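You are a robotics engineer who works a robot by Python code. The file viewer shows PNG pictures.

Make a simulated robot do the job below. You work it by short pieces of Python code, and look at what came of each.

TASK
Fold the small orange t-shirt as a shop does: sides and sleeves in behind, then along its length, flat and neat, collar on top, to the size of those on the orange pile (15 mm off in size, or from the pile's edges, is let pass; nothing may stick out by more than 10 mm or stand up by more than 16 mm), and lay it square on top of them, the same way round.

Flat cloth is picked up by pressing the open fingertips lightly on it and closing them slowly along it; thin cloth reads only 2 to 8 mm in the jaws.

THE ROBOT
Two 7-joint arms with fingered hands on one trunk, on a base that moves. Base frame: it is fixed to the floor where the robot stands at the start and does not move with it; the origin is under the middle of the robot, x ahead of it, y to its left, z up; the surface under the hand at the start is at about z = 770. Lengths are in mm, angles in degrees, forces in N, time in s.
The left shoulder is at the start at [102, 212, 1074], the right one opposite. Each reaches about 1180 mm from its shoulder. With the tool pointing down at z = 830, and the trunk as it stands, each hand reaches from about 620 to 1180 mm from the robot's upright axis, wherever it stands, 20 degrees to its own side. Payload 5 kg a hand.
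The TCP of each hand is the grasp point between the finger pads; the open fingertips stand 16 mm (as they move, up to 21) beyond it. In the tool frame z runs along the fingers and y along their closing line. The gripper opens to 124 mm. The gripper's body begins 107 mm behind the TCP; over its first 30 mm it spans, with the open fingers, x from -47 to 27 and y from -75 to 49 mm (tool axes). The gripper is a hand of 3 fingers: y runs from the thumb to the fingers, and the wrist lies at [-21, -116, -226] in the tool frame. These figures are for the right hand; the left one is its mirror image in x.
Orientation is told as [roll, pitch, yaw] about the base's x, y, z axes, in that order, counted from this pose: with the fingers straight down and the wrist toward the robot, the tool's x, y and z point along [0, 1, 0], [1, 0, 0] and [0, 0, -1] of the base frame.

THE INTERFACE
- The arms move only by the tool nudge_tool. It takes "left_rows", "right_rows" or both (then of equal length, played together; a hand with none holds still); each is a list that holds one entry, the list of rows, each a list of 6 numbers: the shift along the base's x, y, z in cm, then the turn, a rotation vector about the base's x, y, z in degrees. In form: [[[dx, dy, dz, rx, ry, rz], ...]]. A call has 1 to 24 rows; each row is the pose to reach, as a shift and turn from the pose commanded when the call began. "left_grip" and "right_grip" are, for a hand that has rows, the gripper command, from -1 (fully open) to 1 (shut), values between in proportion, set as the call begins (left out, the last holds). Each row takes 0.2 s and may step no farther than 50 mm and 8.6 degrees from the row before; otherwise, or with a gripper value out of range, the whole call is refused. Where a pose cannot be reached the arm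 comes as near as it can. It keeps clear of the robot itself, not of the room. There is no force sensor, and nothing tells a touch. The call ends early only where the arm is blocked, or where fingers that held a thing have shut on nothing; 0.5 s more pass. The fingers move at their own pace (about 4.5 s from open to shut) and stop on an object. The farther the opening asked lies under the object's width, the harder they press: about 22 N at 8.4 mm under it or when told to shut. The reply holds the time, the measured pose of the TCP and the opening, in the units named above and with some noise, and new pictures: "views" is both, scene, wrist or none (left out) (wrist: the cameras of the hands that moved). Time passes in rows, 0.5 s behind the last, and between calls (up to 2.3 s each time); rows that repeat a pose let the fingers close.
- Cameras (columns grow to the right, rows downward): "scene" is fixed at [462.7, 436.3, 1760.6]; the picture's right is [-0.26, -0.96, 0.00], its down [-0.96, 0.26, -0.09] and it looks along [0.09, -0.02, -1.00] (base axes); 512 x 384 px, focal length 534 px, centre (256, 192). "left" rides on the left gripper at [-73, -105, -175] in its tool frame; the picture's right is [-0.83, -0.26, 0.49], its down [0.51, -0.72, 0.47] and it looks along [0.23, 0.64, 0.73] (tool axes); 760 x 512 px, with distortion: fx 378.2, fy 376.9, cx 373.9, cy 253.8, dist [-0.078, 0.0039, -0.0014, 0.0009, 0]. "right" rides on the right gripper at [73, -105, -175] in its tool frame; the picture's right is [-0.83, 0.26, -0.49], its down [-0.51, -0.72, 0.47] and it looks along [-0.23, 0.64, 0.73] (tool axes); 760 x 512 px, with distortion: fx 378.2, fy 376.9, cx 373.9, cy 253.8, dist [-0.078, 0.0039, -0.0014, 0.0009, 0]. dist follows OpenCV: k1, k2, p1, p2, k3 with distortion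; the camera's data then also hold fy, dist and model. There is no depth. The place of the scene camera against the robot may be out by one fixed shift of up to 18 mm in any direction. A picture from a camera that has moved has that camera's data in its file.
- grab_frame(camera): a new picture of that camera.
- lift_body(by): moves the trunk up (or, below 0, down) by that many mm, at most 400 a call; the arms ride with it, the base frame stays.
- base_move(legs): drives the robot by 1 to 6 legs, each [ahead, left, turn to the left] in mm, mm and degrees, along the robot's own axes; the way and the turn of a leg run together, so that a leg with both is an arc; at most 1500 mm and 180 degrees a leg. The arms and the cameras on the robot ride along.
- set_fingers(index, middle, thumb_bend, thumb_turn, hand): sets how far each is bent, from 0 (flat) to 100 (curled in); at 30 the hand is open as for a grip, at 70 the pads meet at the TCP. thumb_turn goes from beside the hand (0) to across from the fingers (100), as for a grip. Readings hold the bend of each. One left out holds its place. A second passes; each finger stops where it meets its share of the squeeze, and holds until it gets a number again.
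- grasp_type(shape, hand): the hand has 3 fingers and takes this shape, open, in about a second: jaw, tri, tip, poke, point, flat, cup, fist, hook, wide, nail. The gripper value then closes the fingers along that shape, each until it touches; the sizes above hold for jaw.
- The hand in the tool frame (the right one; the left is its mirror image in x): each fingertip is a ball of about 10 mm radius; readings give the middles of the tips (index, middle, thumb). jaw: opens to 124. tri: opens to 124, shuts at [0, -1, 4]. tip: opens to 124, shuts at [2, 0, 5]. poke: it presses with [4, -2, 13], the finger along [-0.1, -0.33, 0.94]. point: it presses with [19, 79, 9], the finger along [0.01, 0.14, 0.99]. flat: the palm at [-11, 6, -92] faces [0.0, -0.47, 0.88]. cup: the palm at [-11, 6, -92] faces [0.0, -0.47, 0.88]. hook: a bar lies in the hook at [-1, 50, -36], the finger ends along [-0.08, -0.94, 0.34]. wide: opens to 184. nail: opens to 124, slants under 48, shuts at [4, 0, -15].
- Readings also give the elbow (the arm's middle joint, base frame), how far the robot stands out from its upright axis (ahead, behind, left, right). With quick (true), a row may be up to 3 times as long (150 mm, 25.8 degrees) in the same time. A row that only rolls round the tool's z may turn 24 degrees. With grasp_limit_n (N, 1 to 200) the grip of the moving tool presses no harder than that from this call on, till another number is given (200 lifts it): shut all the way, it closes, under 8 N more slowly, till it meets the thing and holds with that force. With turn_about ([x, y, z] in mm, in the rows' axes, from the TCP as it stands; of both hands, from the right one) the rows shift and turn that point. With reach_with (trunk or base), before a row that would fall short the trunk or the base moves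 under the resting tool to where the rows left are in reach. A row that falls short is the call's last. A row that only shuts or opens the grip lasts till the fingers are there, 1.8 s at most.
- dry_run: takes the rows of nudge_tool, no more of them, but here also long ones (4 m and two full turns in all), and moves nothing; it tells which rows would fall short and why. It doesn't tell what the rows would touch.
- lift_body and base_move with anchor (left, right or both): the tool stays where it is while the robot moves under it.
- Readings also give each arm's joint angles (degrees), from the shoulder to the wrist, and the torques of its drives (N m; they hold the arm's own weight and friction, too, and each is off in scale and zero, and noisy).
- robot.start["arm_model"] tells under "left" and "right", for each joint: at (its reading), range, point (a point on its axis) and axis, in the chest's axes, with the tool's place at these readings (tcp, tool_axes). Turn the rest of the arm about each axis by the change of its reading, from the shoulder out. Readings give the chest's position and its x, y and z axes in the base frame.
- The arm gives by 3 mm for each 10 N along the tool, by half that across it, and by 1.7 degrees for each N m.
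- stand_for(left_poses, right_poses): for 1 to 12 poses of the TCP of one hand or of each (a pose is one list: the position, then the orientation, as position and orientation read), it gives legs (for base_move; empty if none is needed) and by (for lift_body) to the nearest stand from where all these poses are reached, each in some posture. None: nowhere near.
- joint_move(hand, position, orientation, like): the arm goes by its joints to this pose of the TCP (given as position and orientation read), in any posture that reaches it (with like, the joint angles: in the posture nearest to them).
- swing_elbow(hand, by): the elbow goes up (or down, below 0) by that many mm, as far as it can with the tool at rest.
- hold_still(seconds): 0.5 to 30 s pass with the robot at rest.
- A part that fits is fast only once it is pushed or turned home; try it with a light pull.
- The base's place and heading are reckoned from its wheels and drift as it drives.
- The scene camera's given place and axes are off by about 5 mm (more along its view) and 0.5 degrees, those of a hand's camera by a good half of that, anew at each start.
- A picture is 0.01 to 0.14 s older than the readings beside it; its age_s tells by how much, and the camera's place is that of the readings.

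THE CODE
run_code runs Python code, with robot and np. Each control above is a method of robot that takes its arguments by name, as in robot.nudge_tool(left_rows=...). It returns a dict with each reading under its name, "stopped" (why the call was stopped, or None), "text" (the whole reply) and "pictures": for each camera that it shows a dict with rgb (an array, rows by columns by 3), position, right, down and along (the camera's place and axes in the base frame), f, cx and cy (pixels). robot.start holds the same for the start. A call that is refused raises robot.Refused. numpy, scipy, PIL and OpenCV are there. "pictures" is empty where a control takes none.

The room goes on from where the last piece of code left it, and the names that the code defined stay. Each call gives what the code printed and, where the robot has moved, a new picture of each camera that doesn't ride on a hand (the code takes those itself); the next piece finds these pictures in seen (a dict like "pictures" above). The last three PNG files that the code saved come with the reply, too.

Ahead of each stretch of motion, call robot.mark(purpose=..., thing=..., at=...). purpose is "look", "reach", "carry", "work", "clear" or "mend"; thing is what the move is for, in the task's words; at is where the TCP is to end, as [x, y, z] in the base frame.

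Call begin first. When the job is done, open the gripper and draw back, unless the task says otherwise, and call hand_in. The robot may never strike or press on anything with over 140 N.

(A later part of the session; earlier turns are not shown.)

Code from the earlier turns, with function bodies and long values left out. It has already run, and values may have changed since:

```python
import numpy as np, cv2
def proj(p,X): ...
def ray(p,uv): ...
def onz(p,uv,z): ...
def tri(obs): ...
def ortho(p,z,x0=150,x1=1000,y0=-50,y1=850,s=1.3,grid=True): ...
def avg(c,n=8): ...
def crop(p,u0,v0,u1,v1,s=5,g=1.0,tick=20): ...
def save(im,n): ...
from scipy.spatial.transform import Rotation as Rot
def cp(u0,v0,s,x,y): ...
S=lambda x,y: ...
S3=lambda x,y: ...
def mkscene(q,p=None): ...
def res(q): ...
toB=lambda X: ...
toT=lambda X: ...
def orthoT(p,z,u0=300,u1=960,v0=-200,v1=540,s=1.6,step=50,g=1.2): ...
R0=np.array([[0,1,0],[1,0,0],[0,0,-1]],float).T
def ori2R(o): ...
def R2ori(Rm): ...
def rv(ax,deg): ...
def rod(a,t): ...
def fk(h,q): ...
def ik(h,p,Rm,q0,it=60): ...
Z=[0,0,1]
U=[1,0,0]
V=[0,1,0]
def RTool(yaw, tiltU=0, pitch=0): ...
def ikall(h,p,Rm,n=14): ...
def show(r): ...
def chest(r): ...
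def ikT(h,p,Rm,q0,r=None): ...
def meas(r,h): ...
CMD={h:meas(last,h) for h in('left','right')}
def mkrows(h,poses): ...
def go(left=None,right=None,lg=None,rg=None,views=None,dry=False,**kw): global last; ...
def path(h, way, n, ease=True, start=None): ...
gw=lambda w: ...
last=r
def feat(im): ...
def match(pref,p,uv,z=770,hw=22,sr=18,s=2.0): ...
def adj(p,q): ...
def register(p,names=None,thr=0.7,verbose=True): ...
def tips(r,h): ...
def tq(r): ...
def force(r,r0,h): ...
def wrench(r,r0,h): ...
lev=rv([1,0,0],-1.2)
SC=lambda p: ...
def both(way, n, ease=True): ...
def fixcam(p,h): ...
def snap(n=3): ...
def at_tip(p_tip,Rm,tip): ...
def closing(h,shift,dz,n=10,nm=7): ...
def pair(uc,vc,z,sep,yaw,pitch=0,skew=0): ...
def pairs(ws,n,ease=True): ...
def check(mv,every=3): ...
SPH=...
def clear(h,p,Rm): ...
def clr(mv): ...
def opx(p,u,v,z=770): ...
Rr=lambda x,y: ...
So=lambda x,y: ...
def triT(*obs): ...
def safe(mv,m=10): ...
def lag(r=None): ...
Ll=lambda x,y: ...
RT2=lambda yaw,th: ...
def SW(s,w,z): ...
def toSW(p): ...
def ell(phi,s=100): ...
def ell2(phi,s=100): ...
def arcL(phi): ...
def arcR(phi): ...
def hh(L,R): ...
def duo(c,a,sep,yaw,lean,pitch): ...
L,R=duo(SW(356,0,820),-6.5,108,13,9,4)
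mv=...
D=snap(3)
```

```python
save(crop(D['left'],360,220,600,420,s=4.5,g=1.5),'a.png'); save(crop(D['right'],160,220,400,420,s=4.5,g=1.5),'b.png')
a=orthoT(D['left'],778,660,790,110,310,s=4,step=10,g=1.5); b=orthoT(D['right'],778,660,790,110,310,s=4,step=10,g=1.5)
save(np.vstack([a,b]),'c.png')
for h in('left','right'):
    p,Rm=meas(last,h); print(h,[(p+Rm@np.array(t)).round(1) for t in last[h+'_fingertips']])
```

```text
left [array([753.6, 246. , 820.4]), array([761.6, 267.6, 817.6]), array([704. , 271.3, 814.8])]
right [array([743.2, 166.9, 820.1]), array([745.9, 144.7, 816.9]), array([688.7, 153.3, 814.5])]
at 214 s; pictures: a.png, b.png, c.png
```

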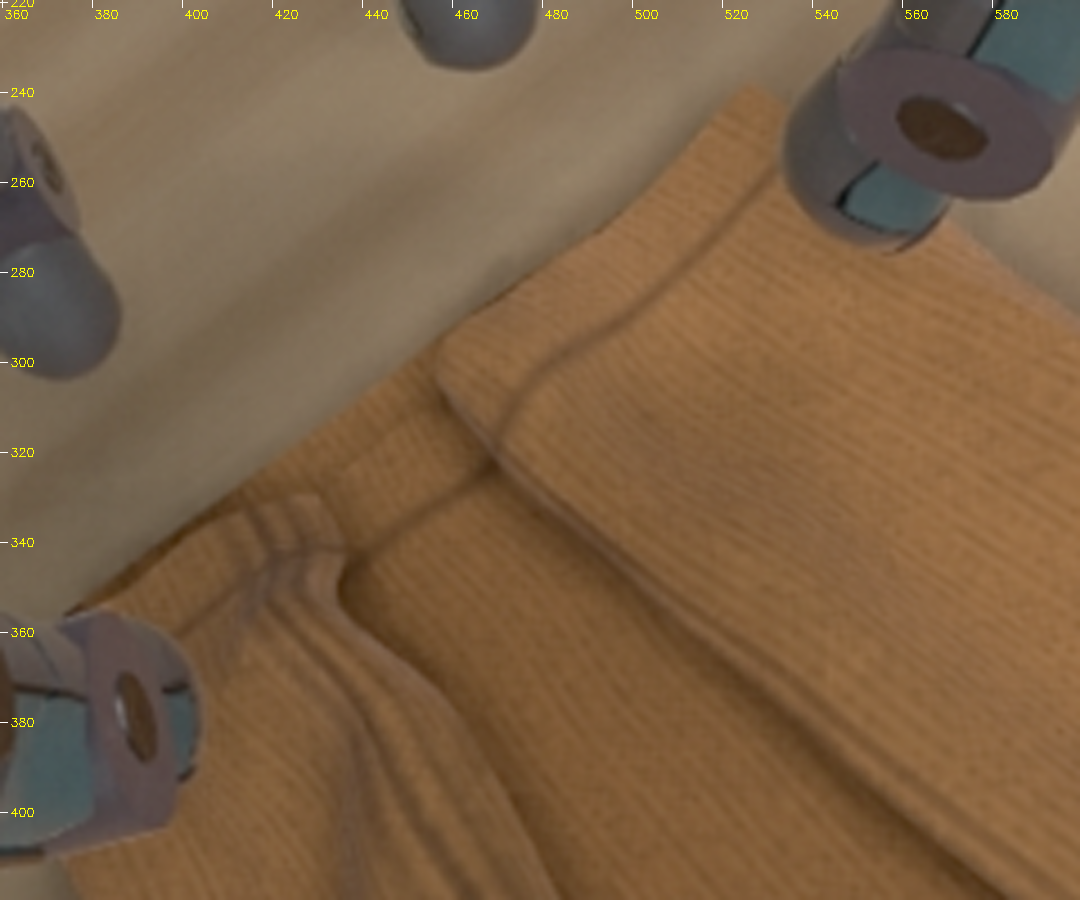

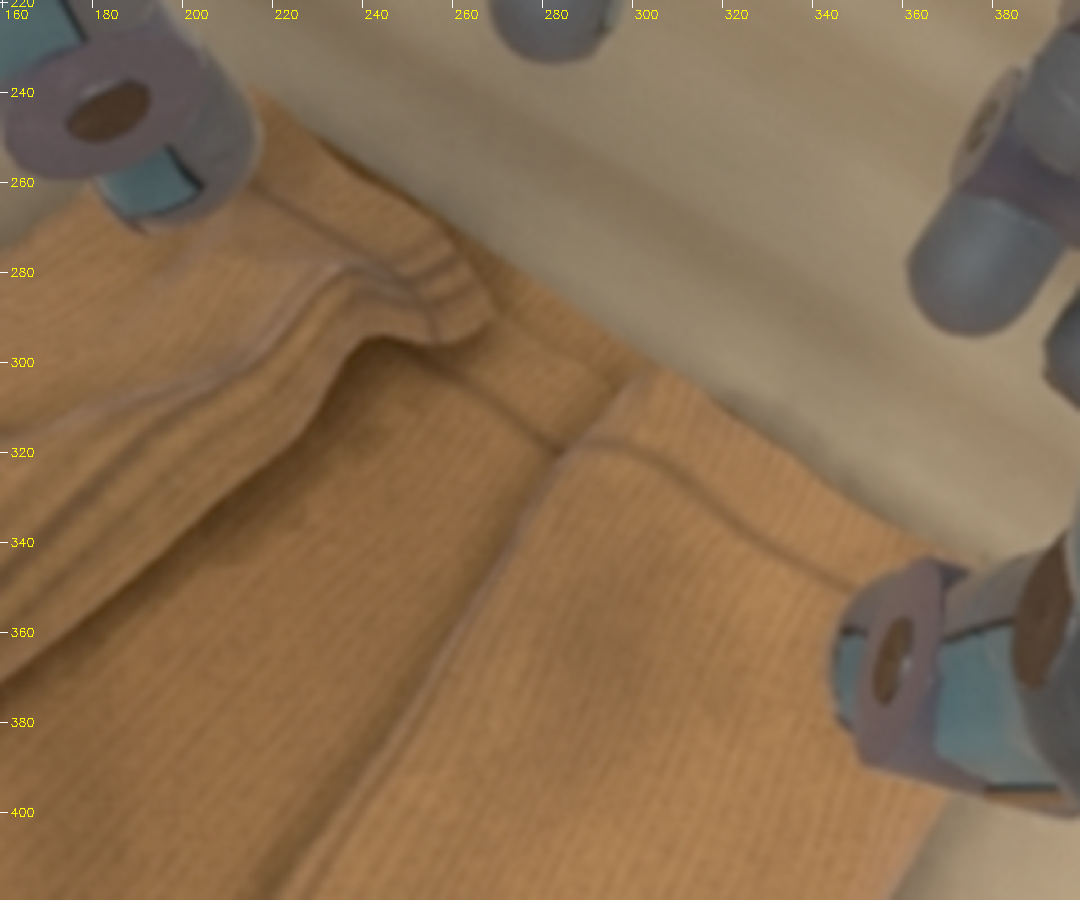

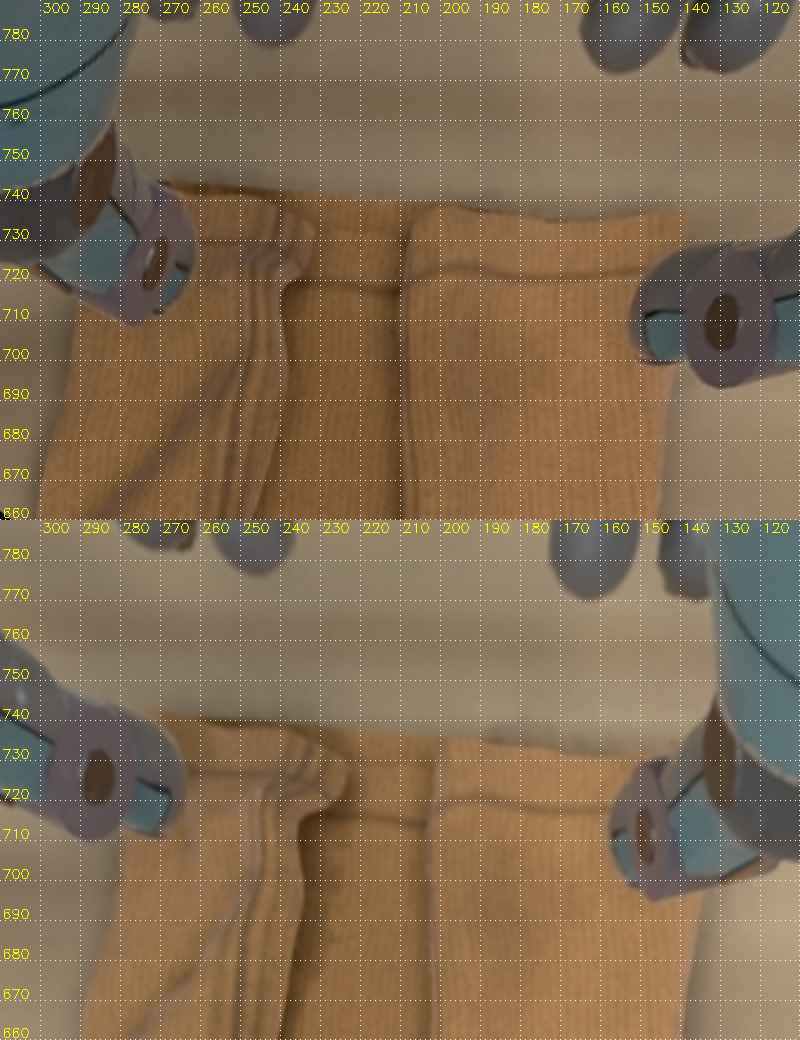

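```python
L,R=duo(SW(357,0,782.5),-6.5,108,13,9,-2)
mv=dict(left=path('left',[L],6),right=path('right',[(R[0]-[0,0,0.5],R[1])],6)); safe(mv)
r=go(**mv); lag()
D=snap(2)
save(crop(D['left'],300,180,660,460,s=3,g=1.5),'a.png'); save(crop(D['right'],100,180,460,460,s=3,g=1.5),'b.png')
```

```text
left {'shelf': 24, 'wall': 137, 'table': 51}
right {'shelf': 170, 'wall': 150, 'table': 50}
left 0/55 0/53 0/53 [ 83.  30. -58.  75.  63. -54.   6.] [219. 506. 994.]
right 0/44 0/46 0/47 [ 83.  28. -67.  89.  29. -68.  68.] [ 396. -305.  988.]
left T [730.6 262.1 787.9] ori [-9.1, -1.4, -4.8] w 35.1 q [ 84.  30. -61.  75.  65. -53.   7.] elb [ 223.  513. 1006.]
right T [716.7 155.1 785.4] ori [9.5, -1.3, 20.5] w 36.4 q [ 79.  27. -60.  90.  26. -70.  64.] elb [ 382. -297.  962.]
t 215.1 stopped None
 lag left [-0.2 -0.1  5.4]
 lag right [-1.9  0.2  3.4]
at 215 s; pictures: scene, a.png, b.png
```

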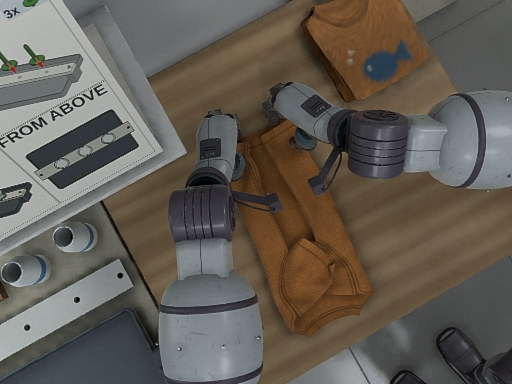

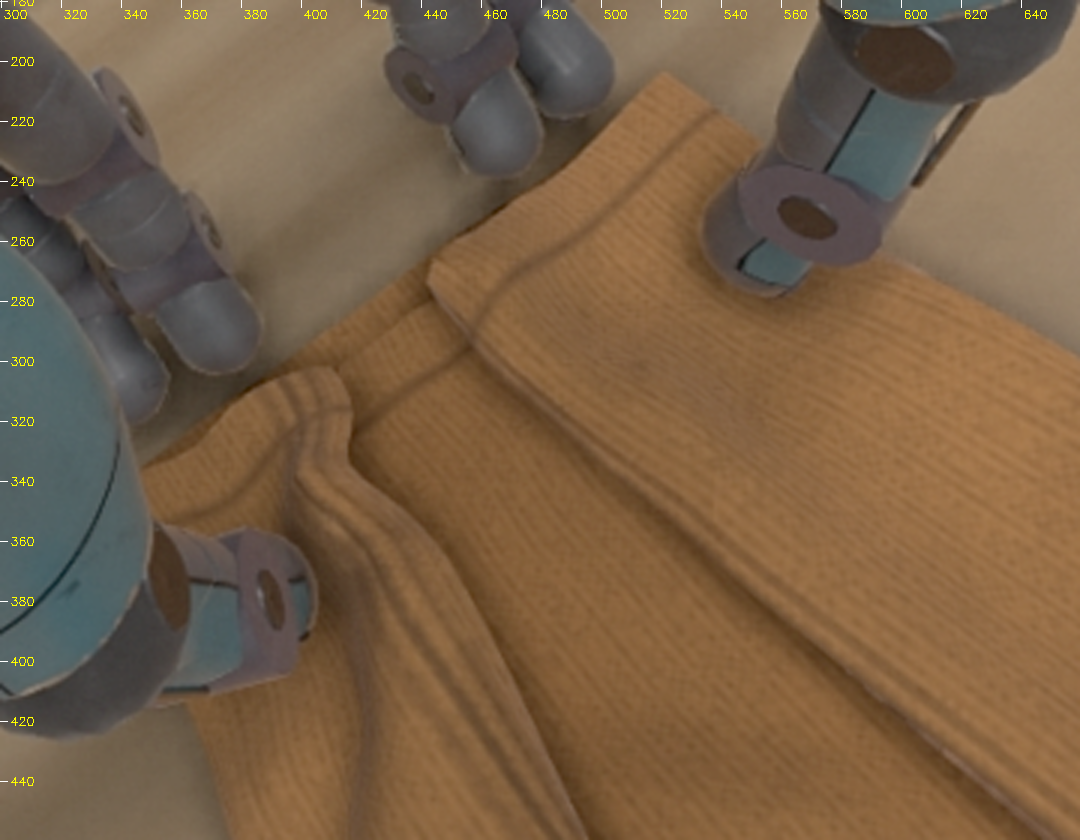

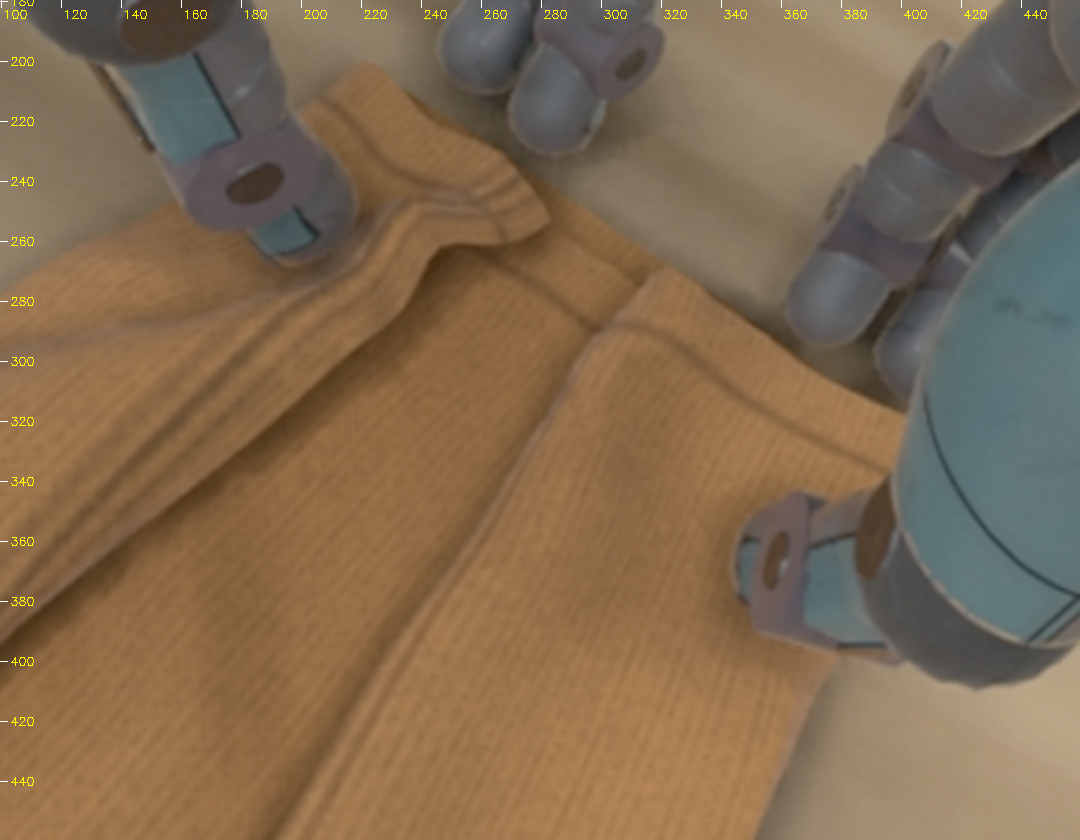

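```python
mv=dict(left=closing('left',-17,1.0,n=10,nm=7),right=closing('right',-17,0,n=10,nm=7))
robot.mark(purpose='work',thing='hem of the small orange t-shirt',at=list(map(float,toB(mv['left'][-1][0]))))
r=go(**mv,lg=1,rg=1); lag()
D=snap(2)
save(crop(D['left'],300,180,660,460,s=3,g=1.5),'a.png'); save(crop(D['right'],100,180,460,460,s=3,g=1.5),'b.png')
print(last['left_fingertips'],last['right_fingertips'])
```

```text
left T [714.5 267.2 788.3] ori [-9.0, -1.4, -4.8] w 0.0 q [ 83.  32. -61.  79.  64. -53.   8.] elb [ 208.  526. 1004.]
right T [700.2 153.7 786.1] ori [9.6, -1.4, 20.5] w 0.0 q [ 78.  28. -61.  93.  26. -71.  66.] elb [ 378. -307.  961.]
t 217.3 stopped None
 lag left [-0.3 -0.6  4.8]
 lag right [-1.5  0.6  4.1]
[[-9.4, 5.7, 5.6], [14.3, 5.2, 3.7], [0.3, -12.0, 3.8]] [[9.3, 6.1, 5.5], [-15.3, 6.2, 4.5], [0.3, -13.3, 4.1]]
at 217 s; pictures: scene, a.png, b.png
```

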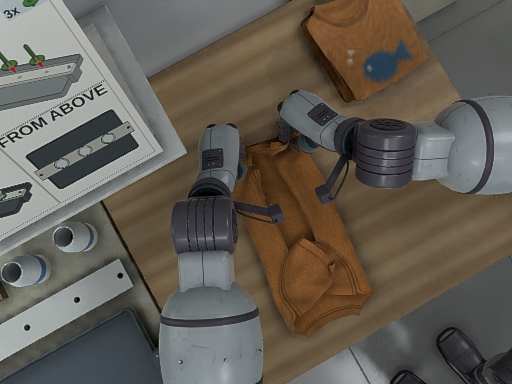

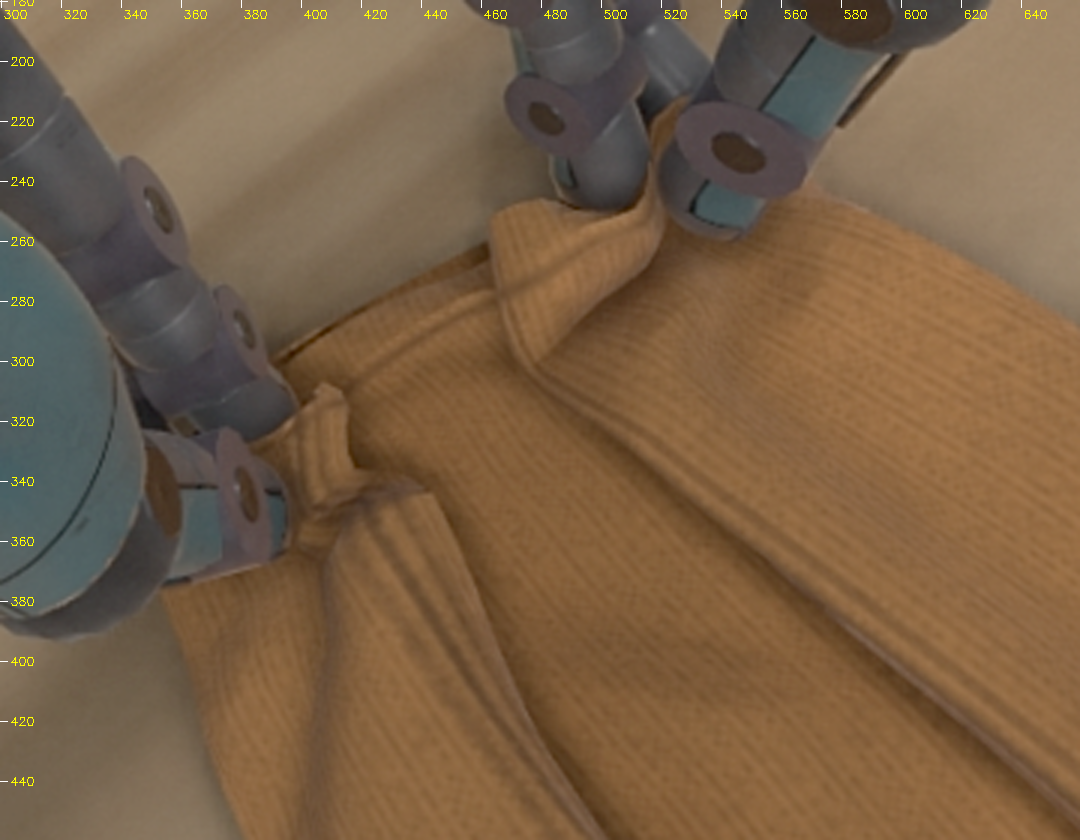

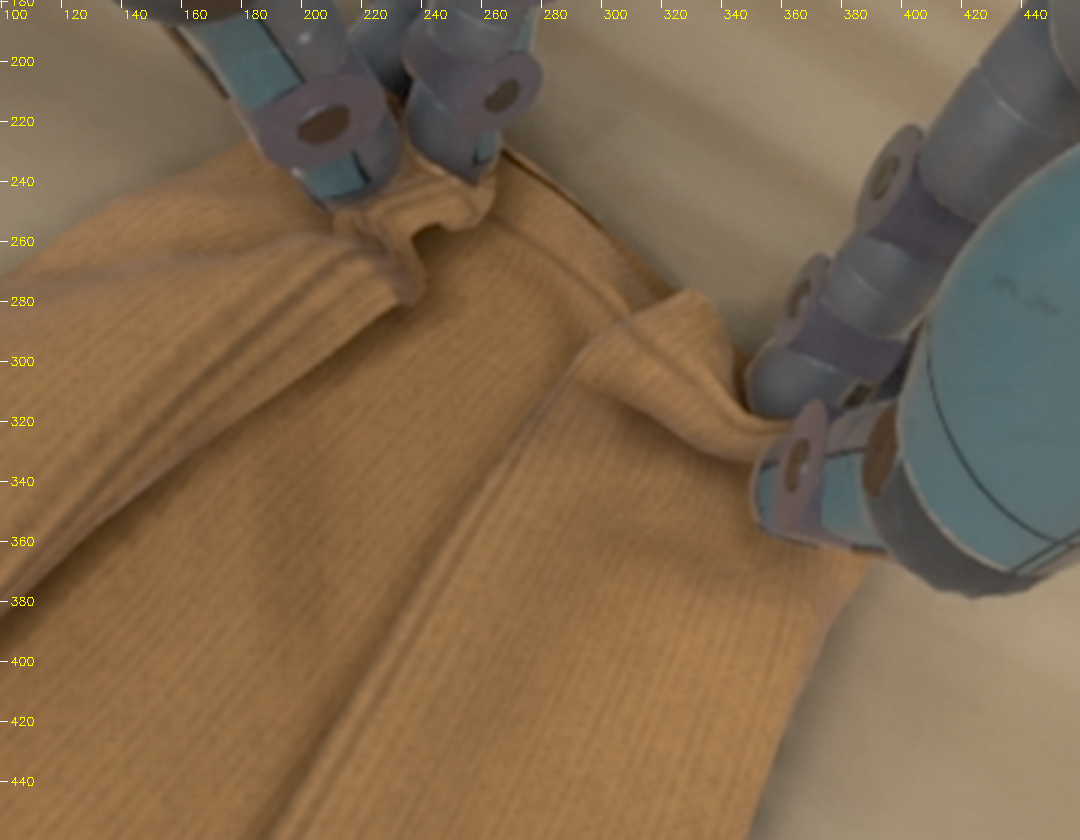

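```python
cL,cR=CMD['left'][0],CMD['right'][0]; sep=np.linalg.norm((cL-cR)[:2]); s0,w0=toSW((cL+cR)/2); print(sep,s0,w0,toSW(cL),toSW(cR))
def hem(phi,ain=112,zend=815):
    f=np.radians(phi); c=np.cos(f); t=phi/180
    s=192+(s0-192)*c*(1-0.12*np.sin(f)) if c>0 else 192+ain*c
    return duo(SW(s,w0,787+(zend-787)*t+120*np.sin(f)),-6.5,sep,13,9,-2+40*t)
x=np.arange(1,11)/10; x=0.5*x+0.25*(1-np.cos(np.pi*x))
P_=[hem(70*k) for k in x]; mv=dict(left=[p[0] for p in P_],right=[p[1] for p in P_]); safe(mv); print([hh(*p)[0] for p in P_])
robot.mark(purpose='work',thing='hem of the small orange t-shirt',at=list(map(float,toB(hem(180)[0][0]))))
r=go(**mv); lag()
D=snap(3)
save(D['left']['rgb'],'b.png'); save(D['right']['rgb'],'c.png')
save(orthoT(D['scene'],780,340,800,80,400,s=2.4,step=20),'a.png')
```

```text
115.44290197101765 340.4 -0.0 [340.4  57.7] [340.4 -57.7]
left {'shelf': 38, 'wall': 156, 'table': 64}
right {'shelf': 164, 'wall': 170, 'table': 64}
left 0/56 0/51 0/37 0/35 [ 76.  49. -53. 109.  54. -48.  22.] [  95.  616. 1023.]
right 0/44 0/38 0/28 0/27 [ 88.  33. -74. 117.  15. -87.  82.] [ 406. -336. 1027.]
[29, 29, 29, 29, 29, 29, 29, 29, 29, 29]
left T [612.5 278.8 910.7] ori [-5.6, -16.5, -5.1] w 0.0 q [ 77.  49. -54. 110.  53. -48.  23.] elb [  96.  618. 1024.]
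right T [597.8 164.9 912.3] ori [5.7, -16.4, 21.1] w 0.0 q [ 80.  30. -64. 118.  11. -89.  74.] elb [ 382. -322.  973.]
t 219.9 stopped None
 lag left [ 0.5 -0.7  0. ]
 lag right [-1.2  0.1  1.6]
at 220 s; pictures: scene, b.png, c.png, a.png
```

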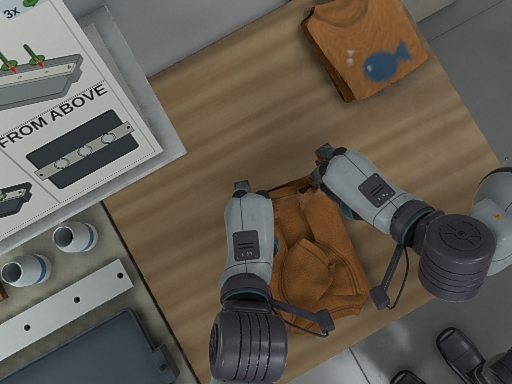

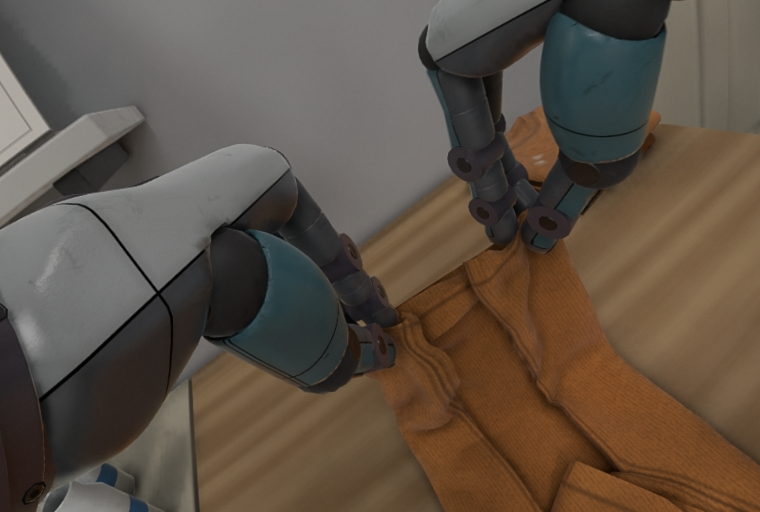

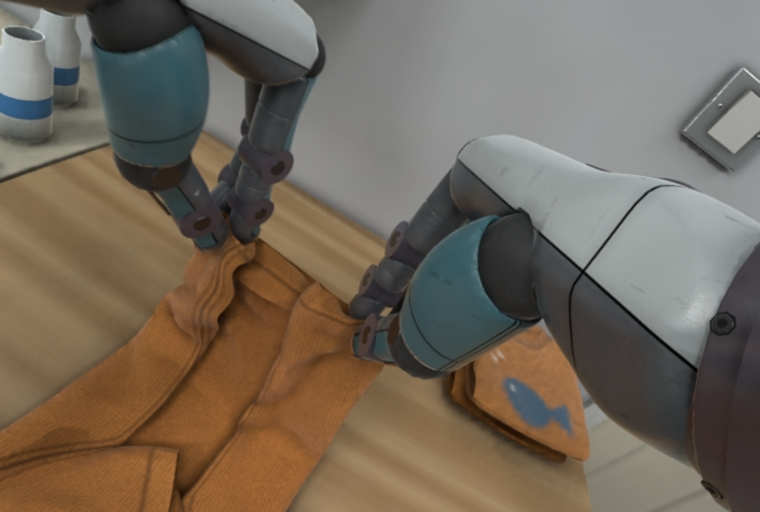

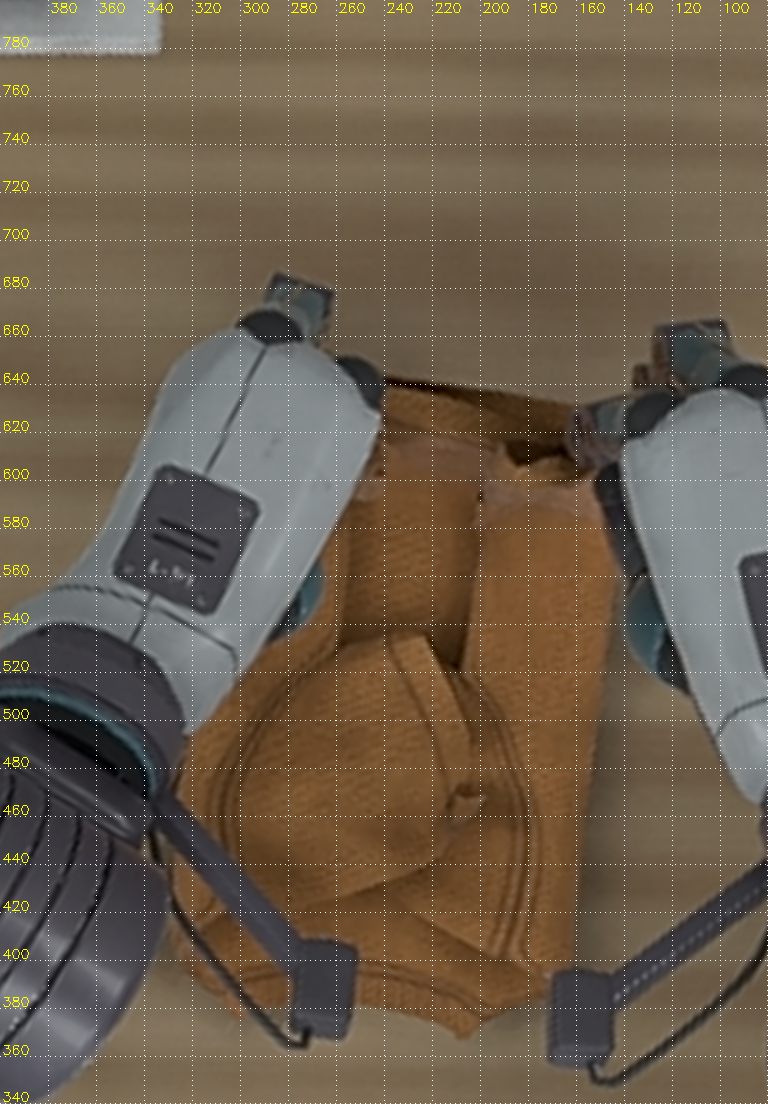

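```python
x=np.arange(1,11)/10; x=0.5*x+0.25*(1-np.cos(np.pi*x))
P_=[hem(70+88*k) for k in x]; mv=dict(left=[p[0] for p in P_],right=[p[1] for p in P_]); safe(mv)
Pe=hem(180); check(dict(left=mv['left']+[Pe[0]],right=mv['right']+[Pe[1]]),20); print(clear('left',*Pe[0]))
r=go(**mv); lag()
D=snap(3)
save(D['left']['rgb'],'b.png'); save(D['right']['rgb'],'c.png')
save(orthoT(D['scene'],785,330,660,80,400,s=3,step=20),'a.png')
```

```text
left {'shelf': 86, 'wall': 288, 'table': 90}
right {'shelf': 172, 'wall': 300, 'table': 90}
left 0/32 0/20 0/16 0/16 [ 37.  61. -34. 128.  17. -23.  39.] [-108.  641.  989.]
right 0/25 0/16 0/15 0/16 [ 31.   7. -45. 128. -45. -73.  44.] [  50. -214.  752.]
left 0/32 0/20 [ 28.  56. -29. 124.   7. -15.  39.] [-142.  612.  949.]
right 0/25 0/20 [ 27.  10. -48. 124. -54. -66.  52.] [  27. -241.  752.]
{'shelf': np.float64(280.1530157980988), 'wall': np.float64(449.8695532956569), 'table': np.float64(42.798650588629584)}
left T [464.2 296.2 857.5] ori [-0.4, -35.4, -7.8] w 0.0 q [ 40.  63. -37. 128.  15. -22.  43.] elb [-103.  647. 1001.]
right T [450.1 181.9 858.4] ori [0.1, -35.4, 24.0] w 0.0 q [  72.   27.  -85.  128.  -27. -101.   82.] elb [ 340. -301.  914.]
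t 222.8 stopped None
 lag left [ 0.  -0.2  1. ]
 lag right [-1.   0.2  1.9]
at 223 s; pictures: scene, b.png, c.png, a.png
```

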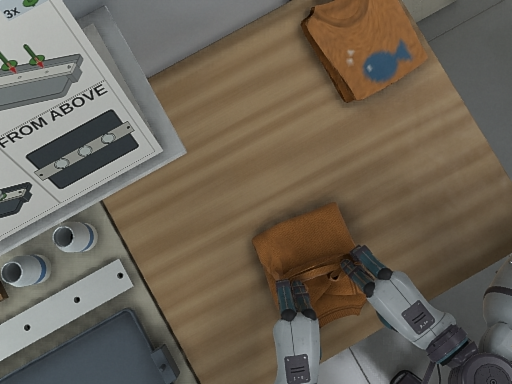

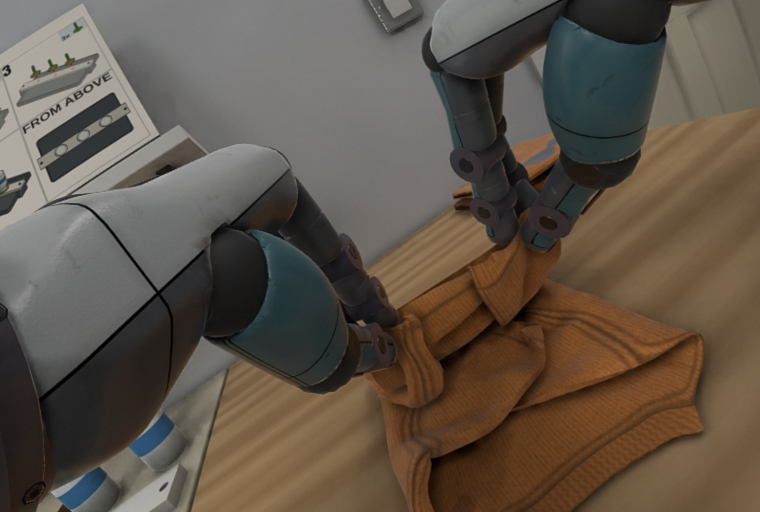

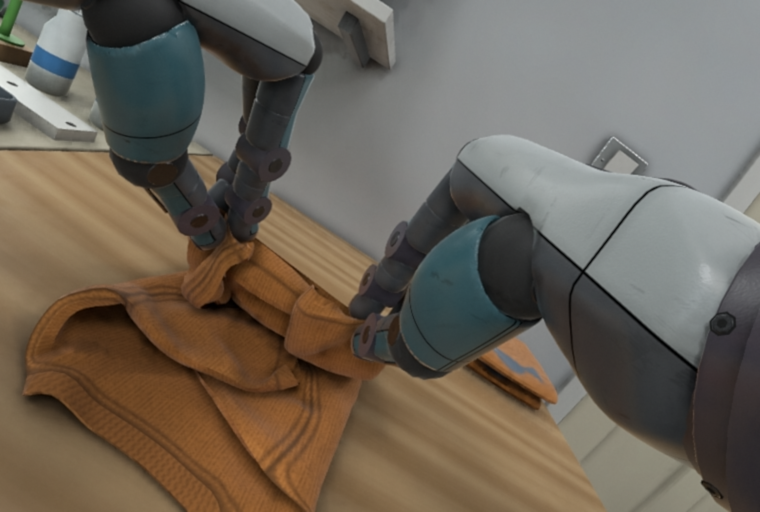

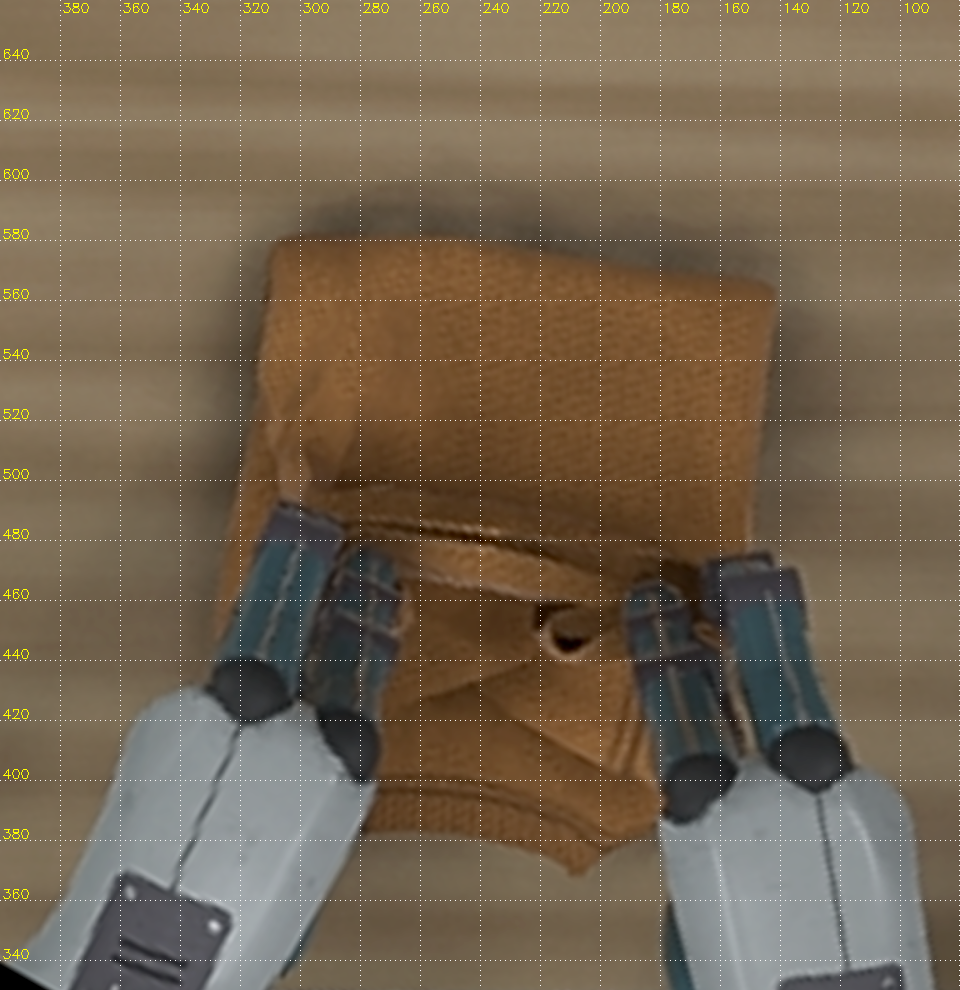

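```python
W=[duo(SW(70,0,838),-6.5,sep,13,9,33),duo(SW(54,0,818),-6.5,sep,13,9,33)]
mv=dict(left=path('left',[w[0] for w in W],6),right=path('right',[w[1] for w in W],6)); safe(mv)
r=go(**mv); lag()
D=snap(3)
save(D['left']['rgb'],'b.png'); save(D['right']['rgb'],'c.png')
save(orthoT(D['scene'],785,330,660,80,400,s=3,step=20),'a.png')
```

```text
left {'shelf': 254, 'wall': 442, 'table': 52}
right {'shelf': 299, 'wall': 454, 'table': 52}
left 0/16 0/16 0/16 [ 28.  61. -30. 128.  10. -19.  42.] [-146.  634.  984.]
right 0/16 0/17 0/17 [ 26.   8. -48. 127. -50. -69.  48.] [  10. -228.  751.]
left T [430.3 299.8 818.3] ori [-0.4, -35.3, -7.4] w 0.0 q [ 29.  62. -31. 128.   8. -19.  44.] elb [-144.  636.  987.]
right T [416.4 185.2 819.2] ori [0.0, -35.3, 24.0] w 0.0 q [  69.   25.  -89.  127.  -32. -102.   84.] elb [ 321. -296.  891.]
t 224.7 stopped None
 lag left [ 0.1 -0.4  0.3]
 lag right [-0.7 -0.3  1.2]
at 225 s; pictures: scene, b.png, c.png, a.png
```

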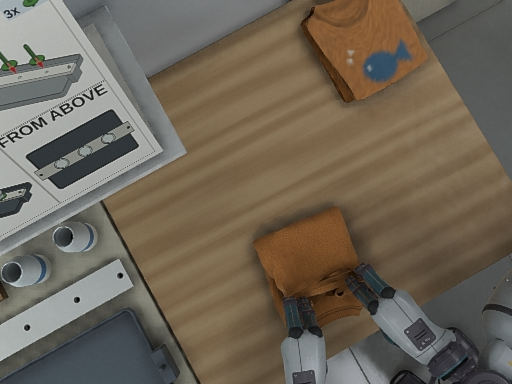

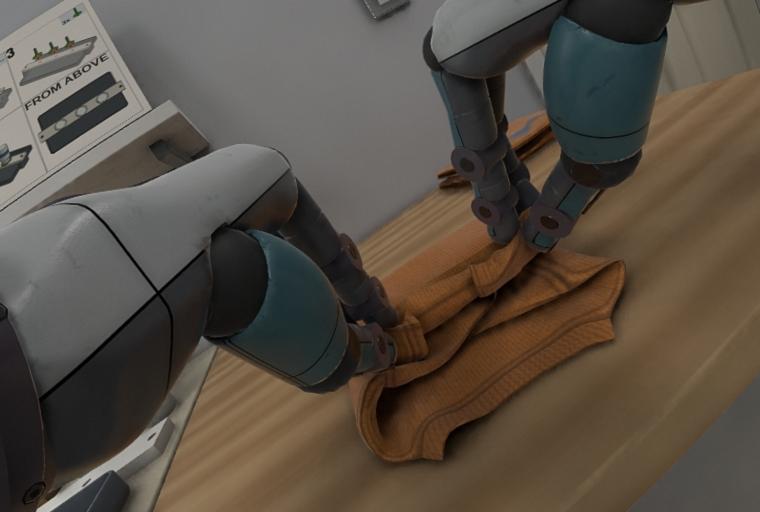

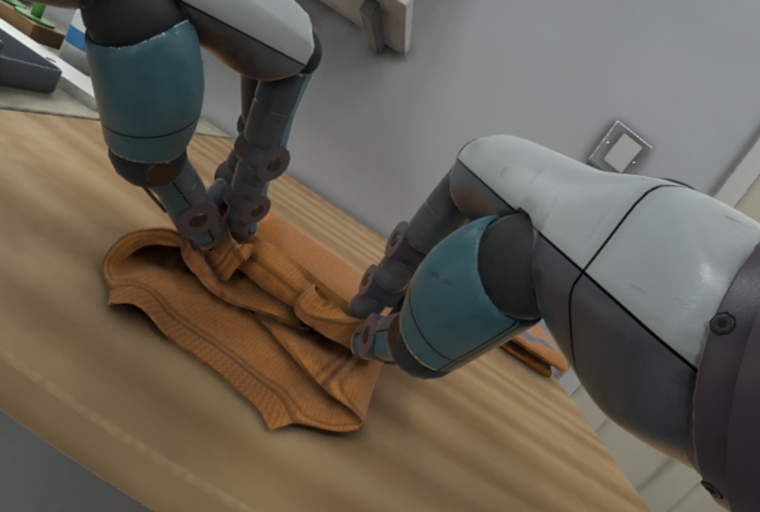

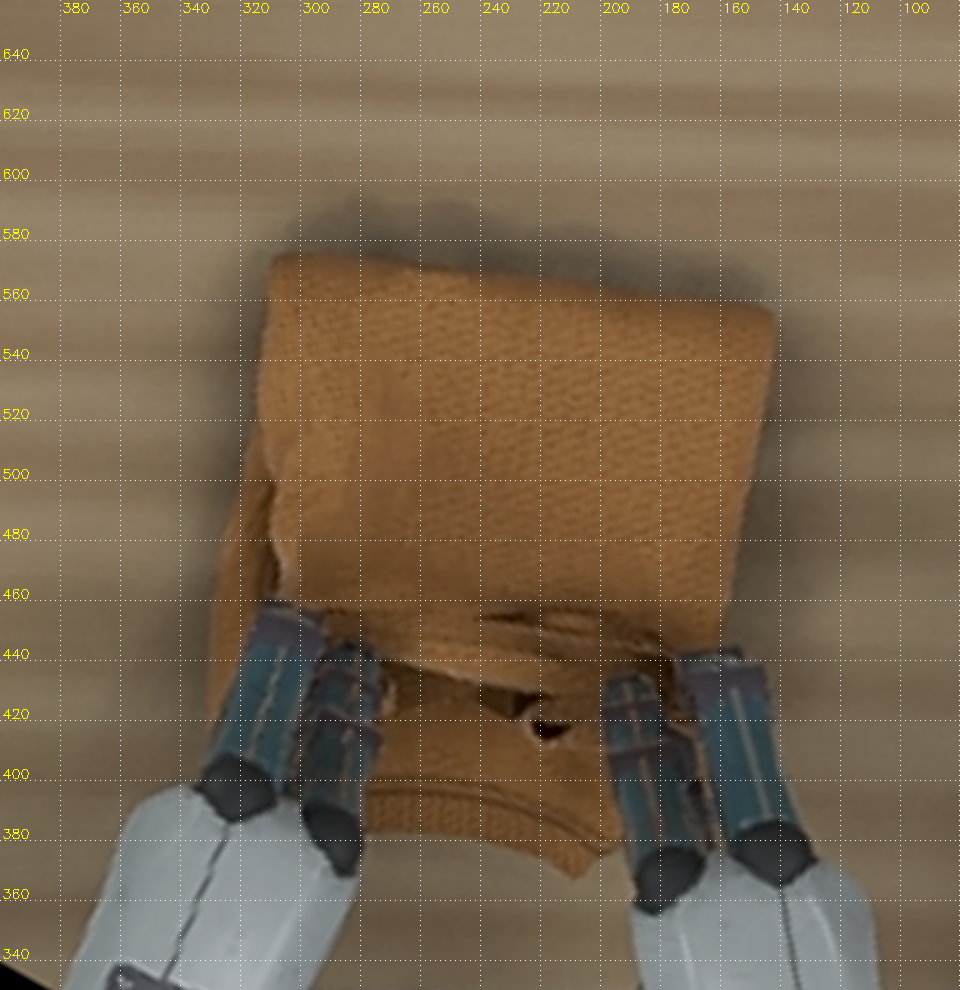

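```python
A1=[duo(SW(54-d,0,818-e),-6.5,sep,13,9,33-q) for d,e,q in((1,1,1),(4,2,3),(9,3,5),(15,4,7))]
W=[duo(SW(14,0,813),-6.5,sep,13,9,17),duo(SW(8,0,850),-6.5,sep,13,9,10)]
mv=dict(left=[a[0] for a in A1]+path('left',[w[0] for w in W],7,start=A1[-1][0]),right=[a[1] for a in A1]+path('right',[w[1] for w in W],7,start=A1[-1][1])); safe(mv)
robot.mark(purpose='clear',thing='hem of the small orange t-shirt',at=list(map(float,toB(W[-1][0][0]))))
r=go(**mv,lg=gw(22),rg=gw(22)); lag()
D=snap(3)
save(D['left']['rgb'],'b.png'); save(D['right']['rgb'],'c.png')
save(orthoT(D['scene'],785,330,660,80,400,s=3,step=20),'a.png')
```

```text
left {'shelf': 295, 'wall': 472, 'table': 52}
right {'shelf': 334, 'wall': 484, 'table': 52}
left 0/16 0/14 0/11 0/10 [ 48.  71. -42. 134.  44. -41.  34.] [ -99.  678. 1070.]
right 0/17 0/15 0/11 0/10 [ 28.  -2. -42. 134. -32. -92.  34.] [  11. -140.  751.]
left T [384.  305.  850.3] ori [-6.5, -12.8, -4.8] w 23.4 q [ 52.  72. -47. 134.  42. -40.  36.] elb [ -94.  682. 1083.]
right T [370.1 190.8 851.1] ori [6.5, -13.2, 21.2] w 22.1 q [  67.   22.  -75.  134.   -6. -109.   82.] elb [ 317. -274.  881.]
t 227.6 stopped None
 lag left [-0.5 -0.5  0.3]
 lag right [-1.3  0.1  1.1]
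at 228 s; pictures: scene, b.png, c.png, a.png
```

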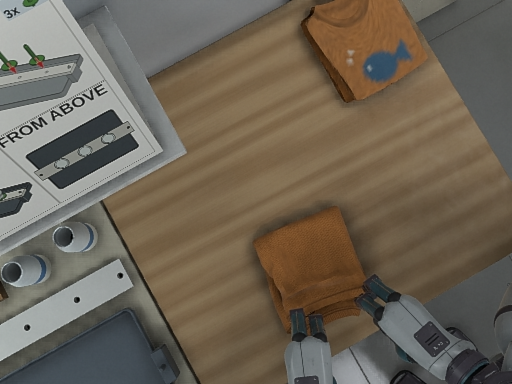

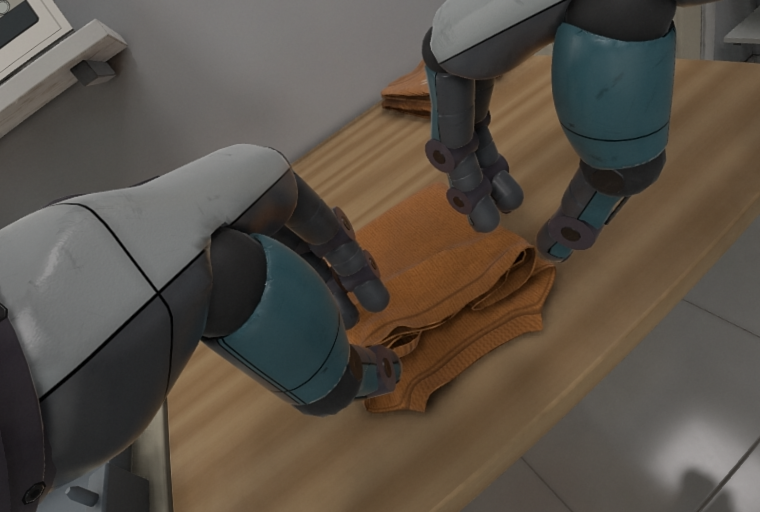

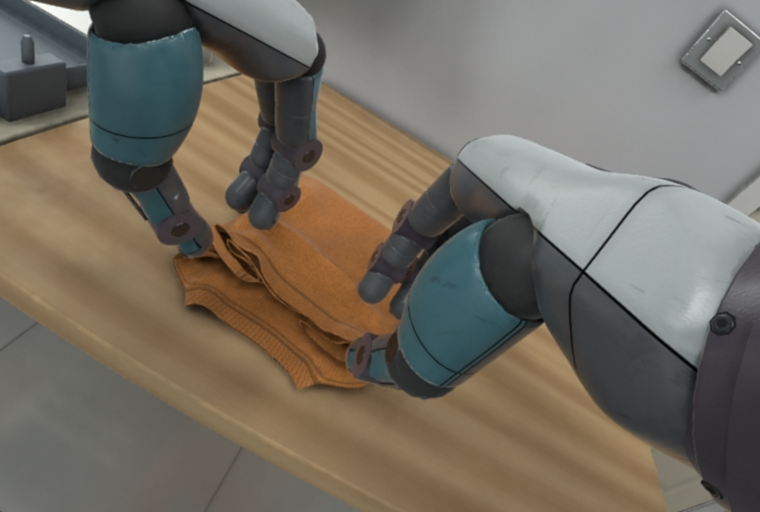

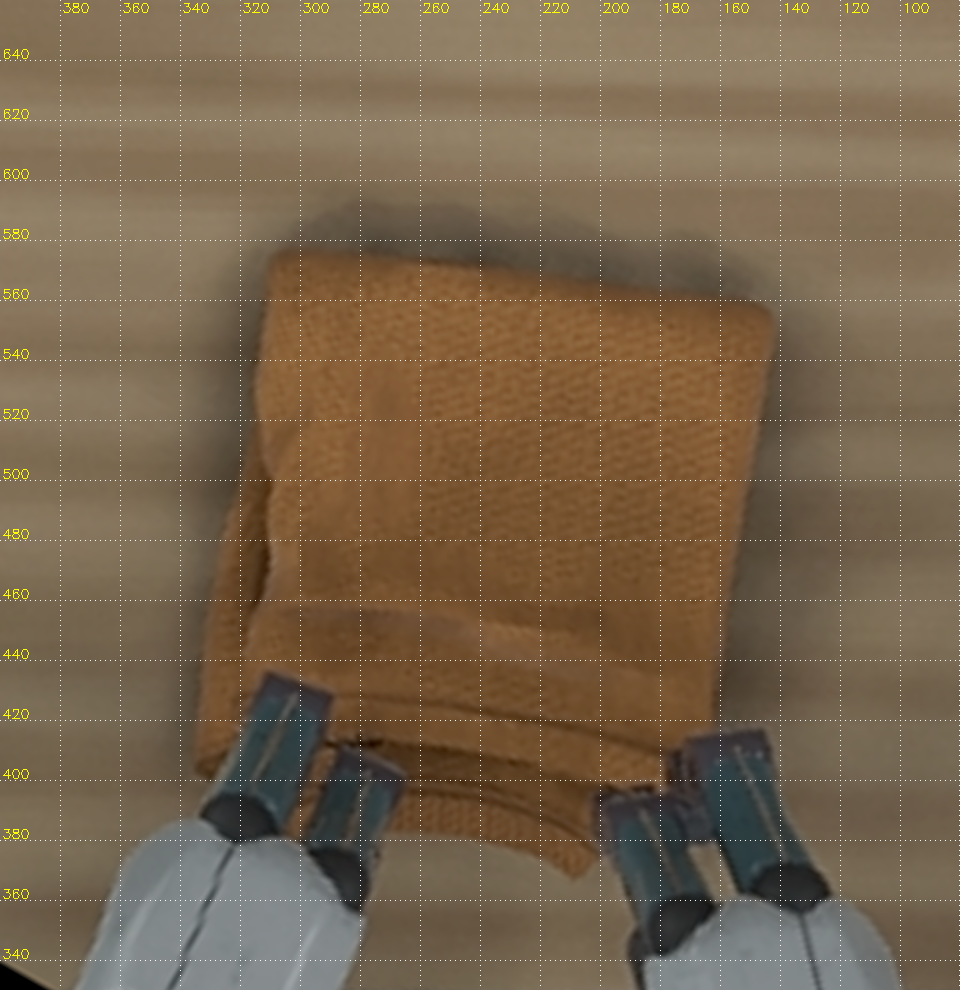

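```python
save(crop(D['left'],330,160,590,430,s=4,g=1.4),'a.png'); save(crop(D['right'],160,160,420,410,s=4,g=1.4),'b.png')
for z in (785,795,805):
    print(z,'R: left far corner',toT(onz(D['right'],(306,176),z)).round(0),'far edge',toT(onz(D['right'],(380,219),z)).round(0),'| L: right far corner',toT(onz(D['left'],(436,183),z)).round(0),'far edge',toT(onz(D['left'],(370,224),z)).round(0))
print(toT(D['left']['position']),toT(D['right']['position']))
```

```text
785 R: left far corner [572. 309. 785.] far edge [576. 216. 785.] | L: right far corner [555. 152. 785.] far edge [572. 234. 785.]
795 R: left far corner [556. 305. 795.] far edge [559. 216. 795.] | L: right far corner [541. 159. 795.] far edge [556. 237. 795.]
805 R: left far corner [539. 301. 805.] far edge [542. 217. 805.] | L: right far corner [526. 165. 805.] far edge [541. 240. 805.]
[ 232.1  301.1 1003.3] [ 217.7  224.7 1000. ]
at 228 s; pictures: a.png, b.png
```

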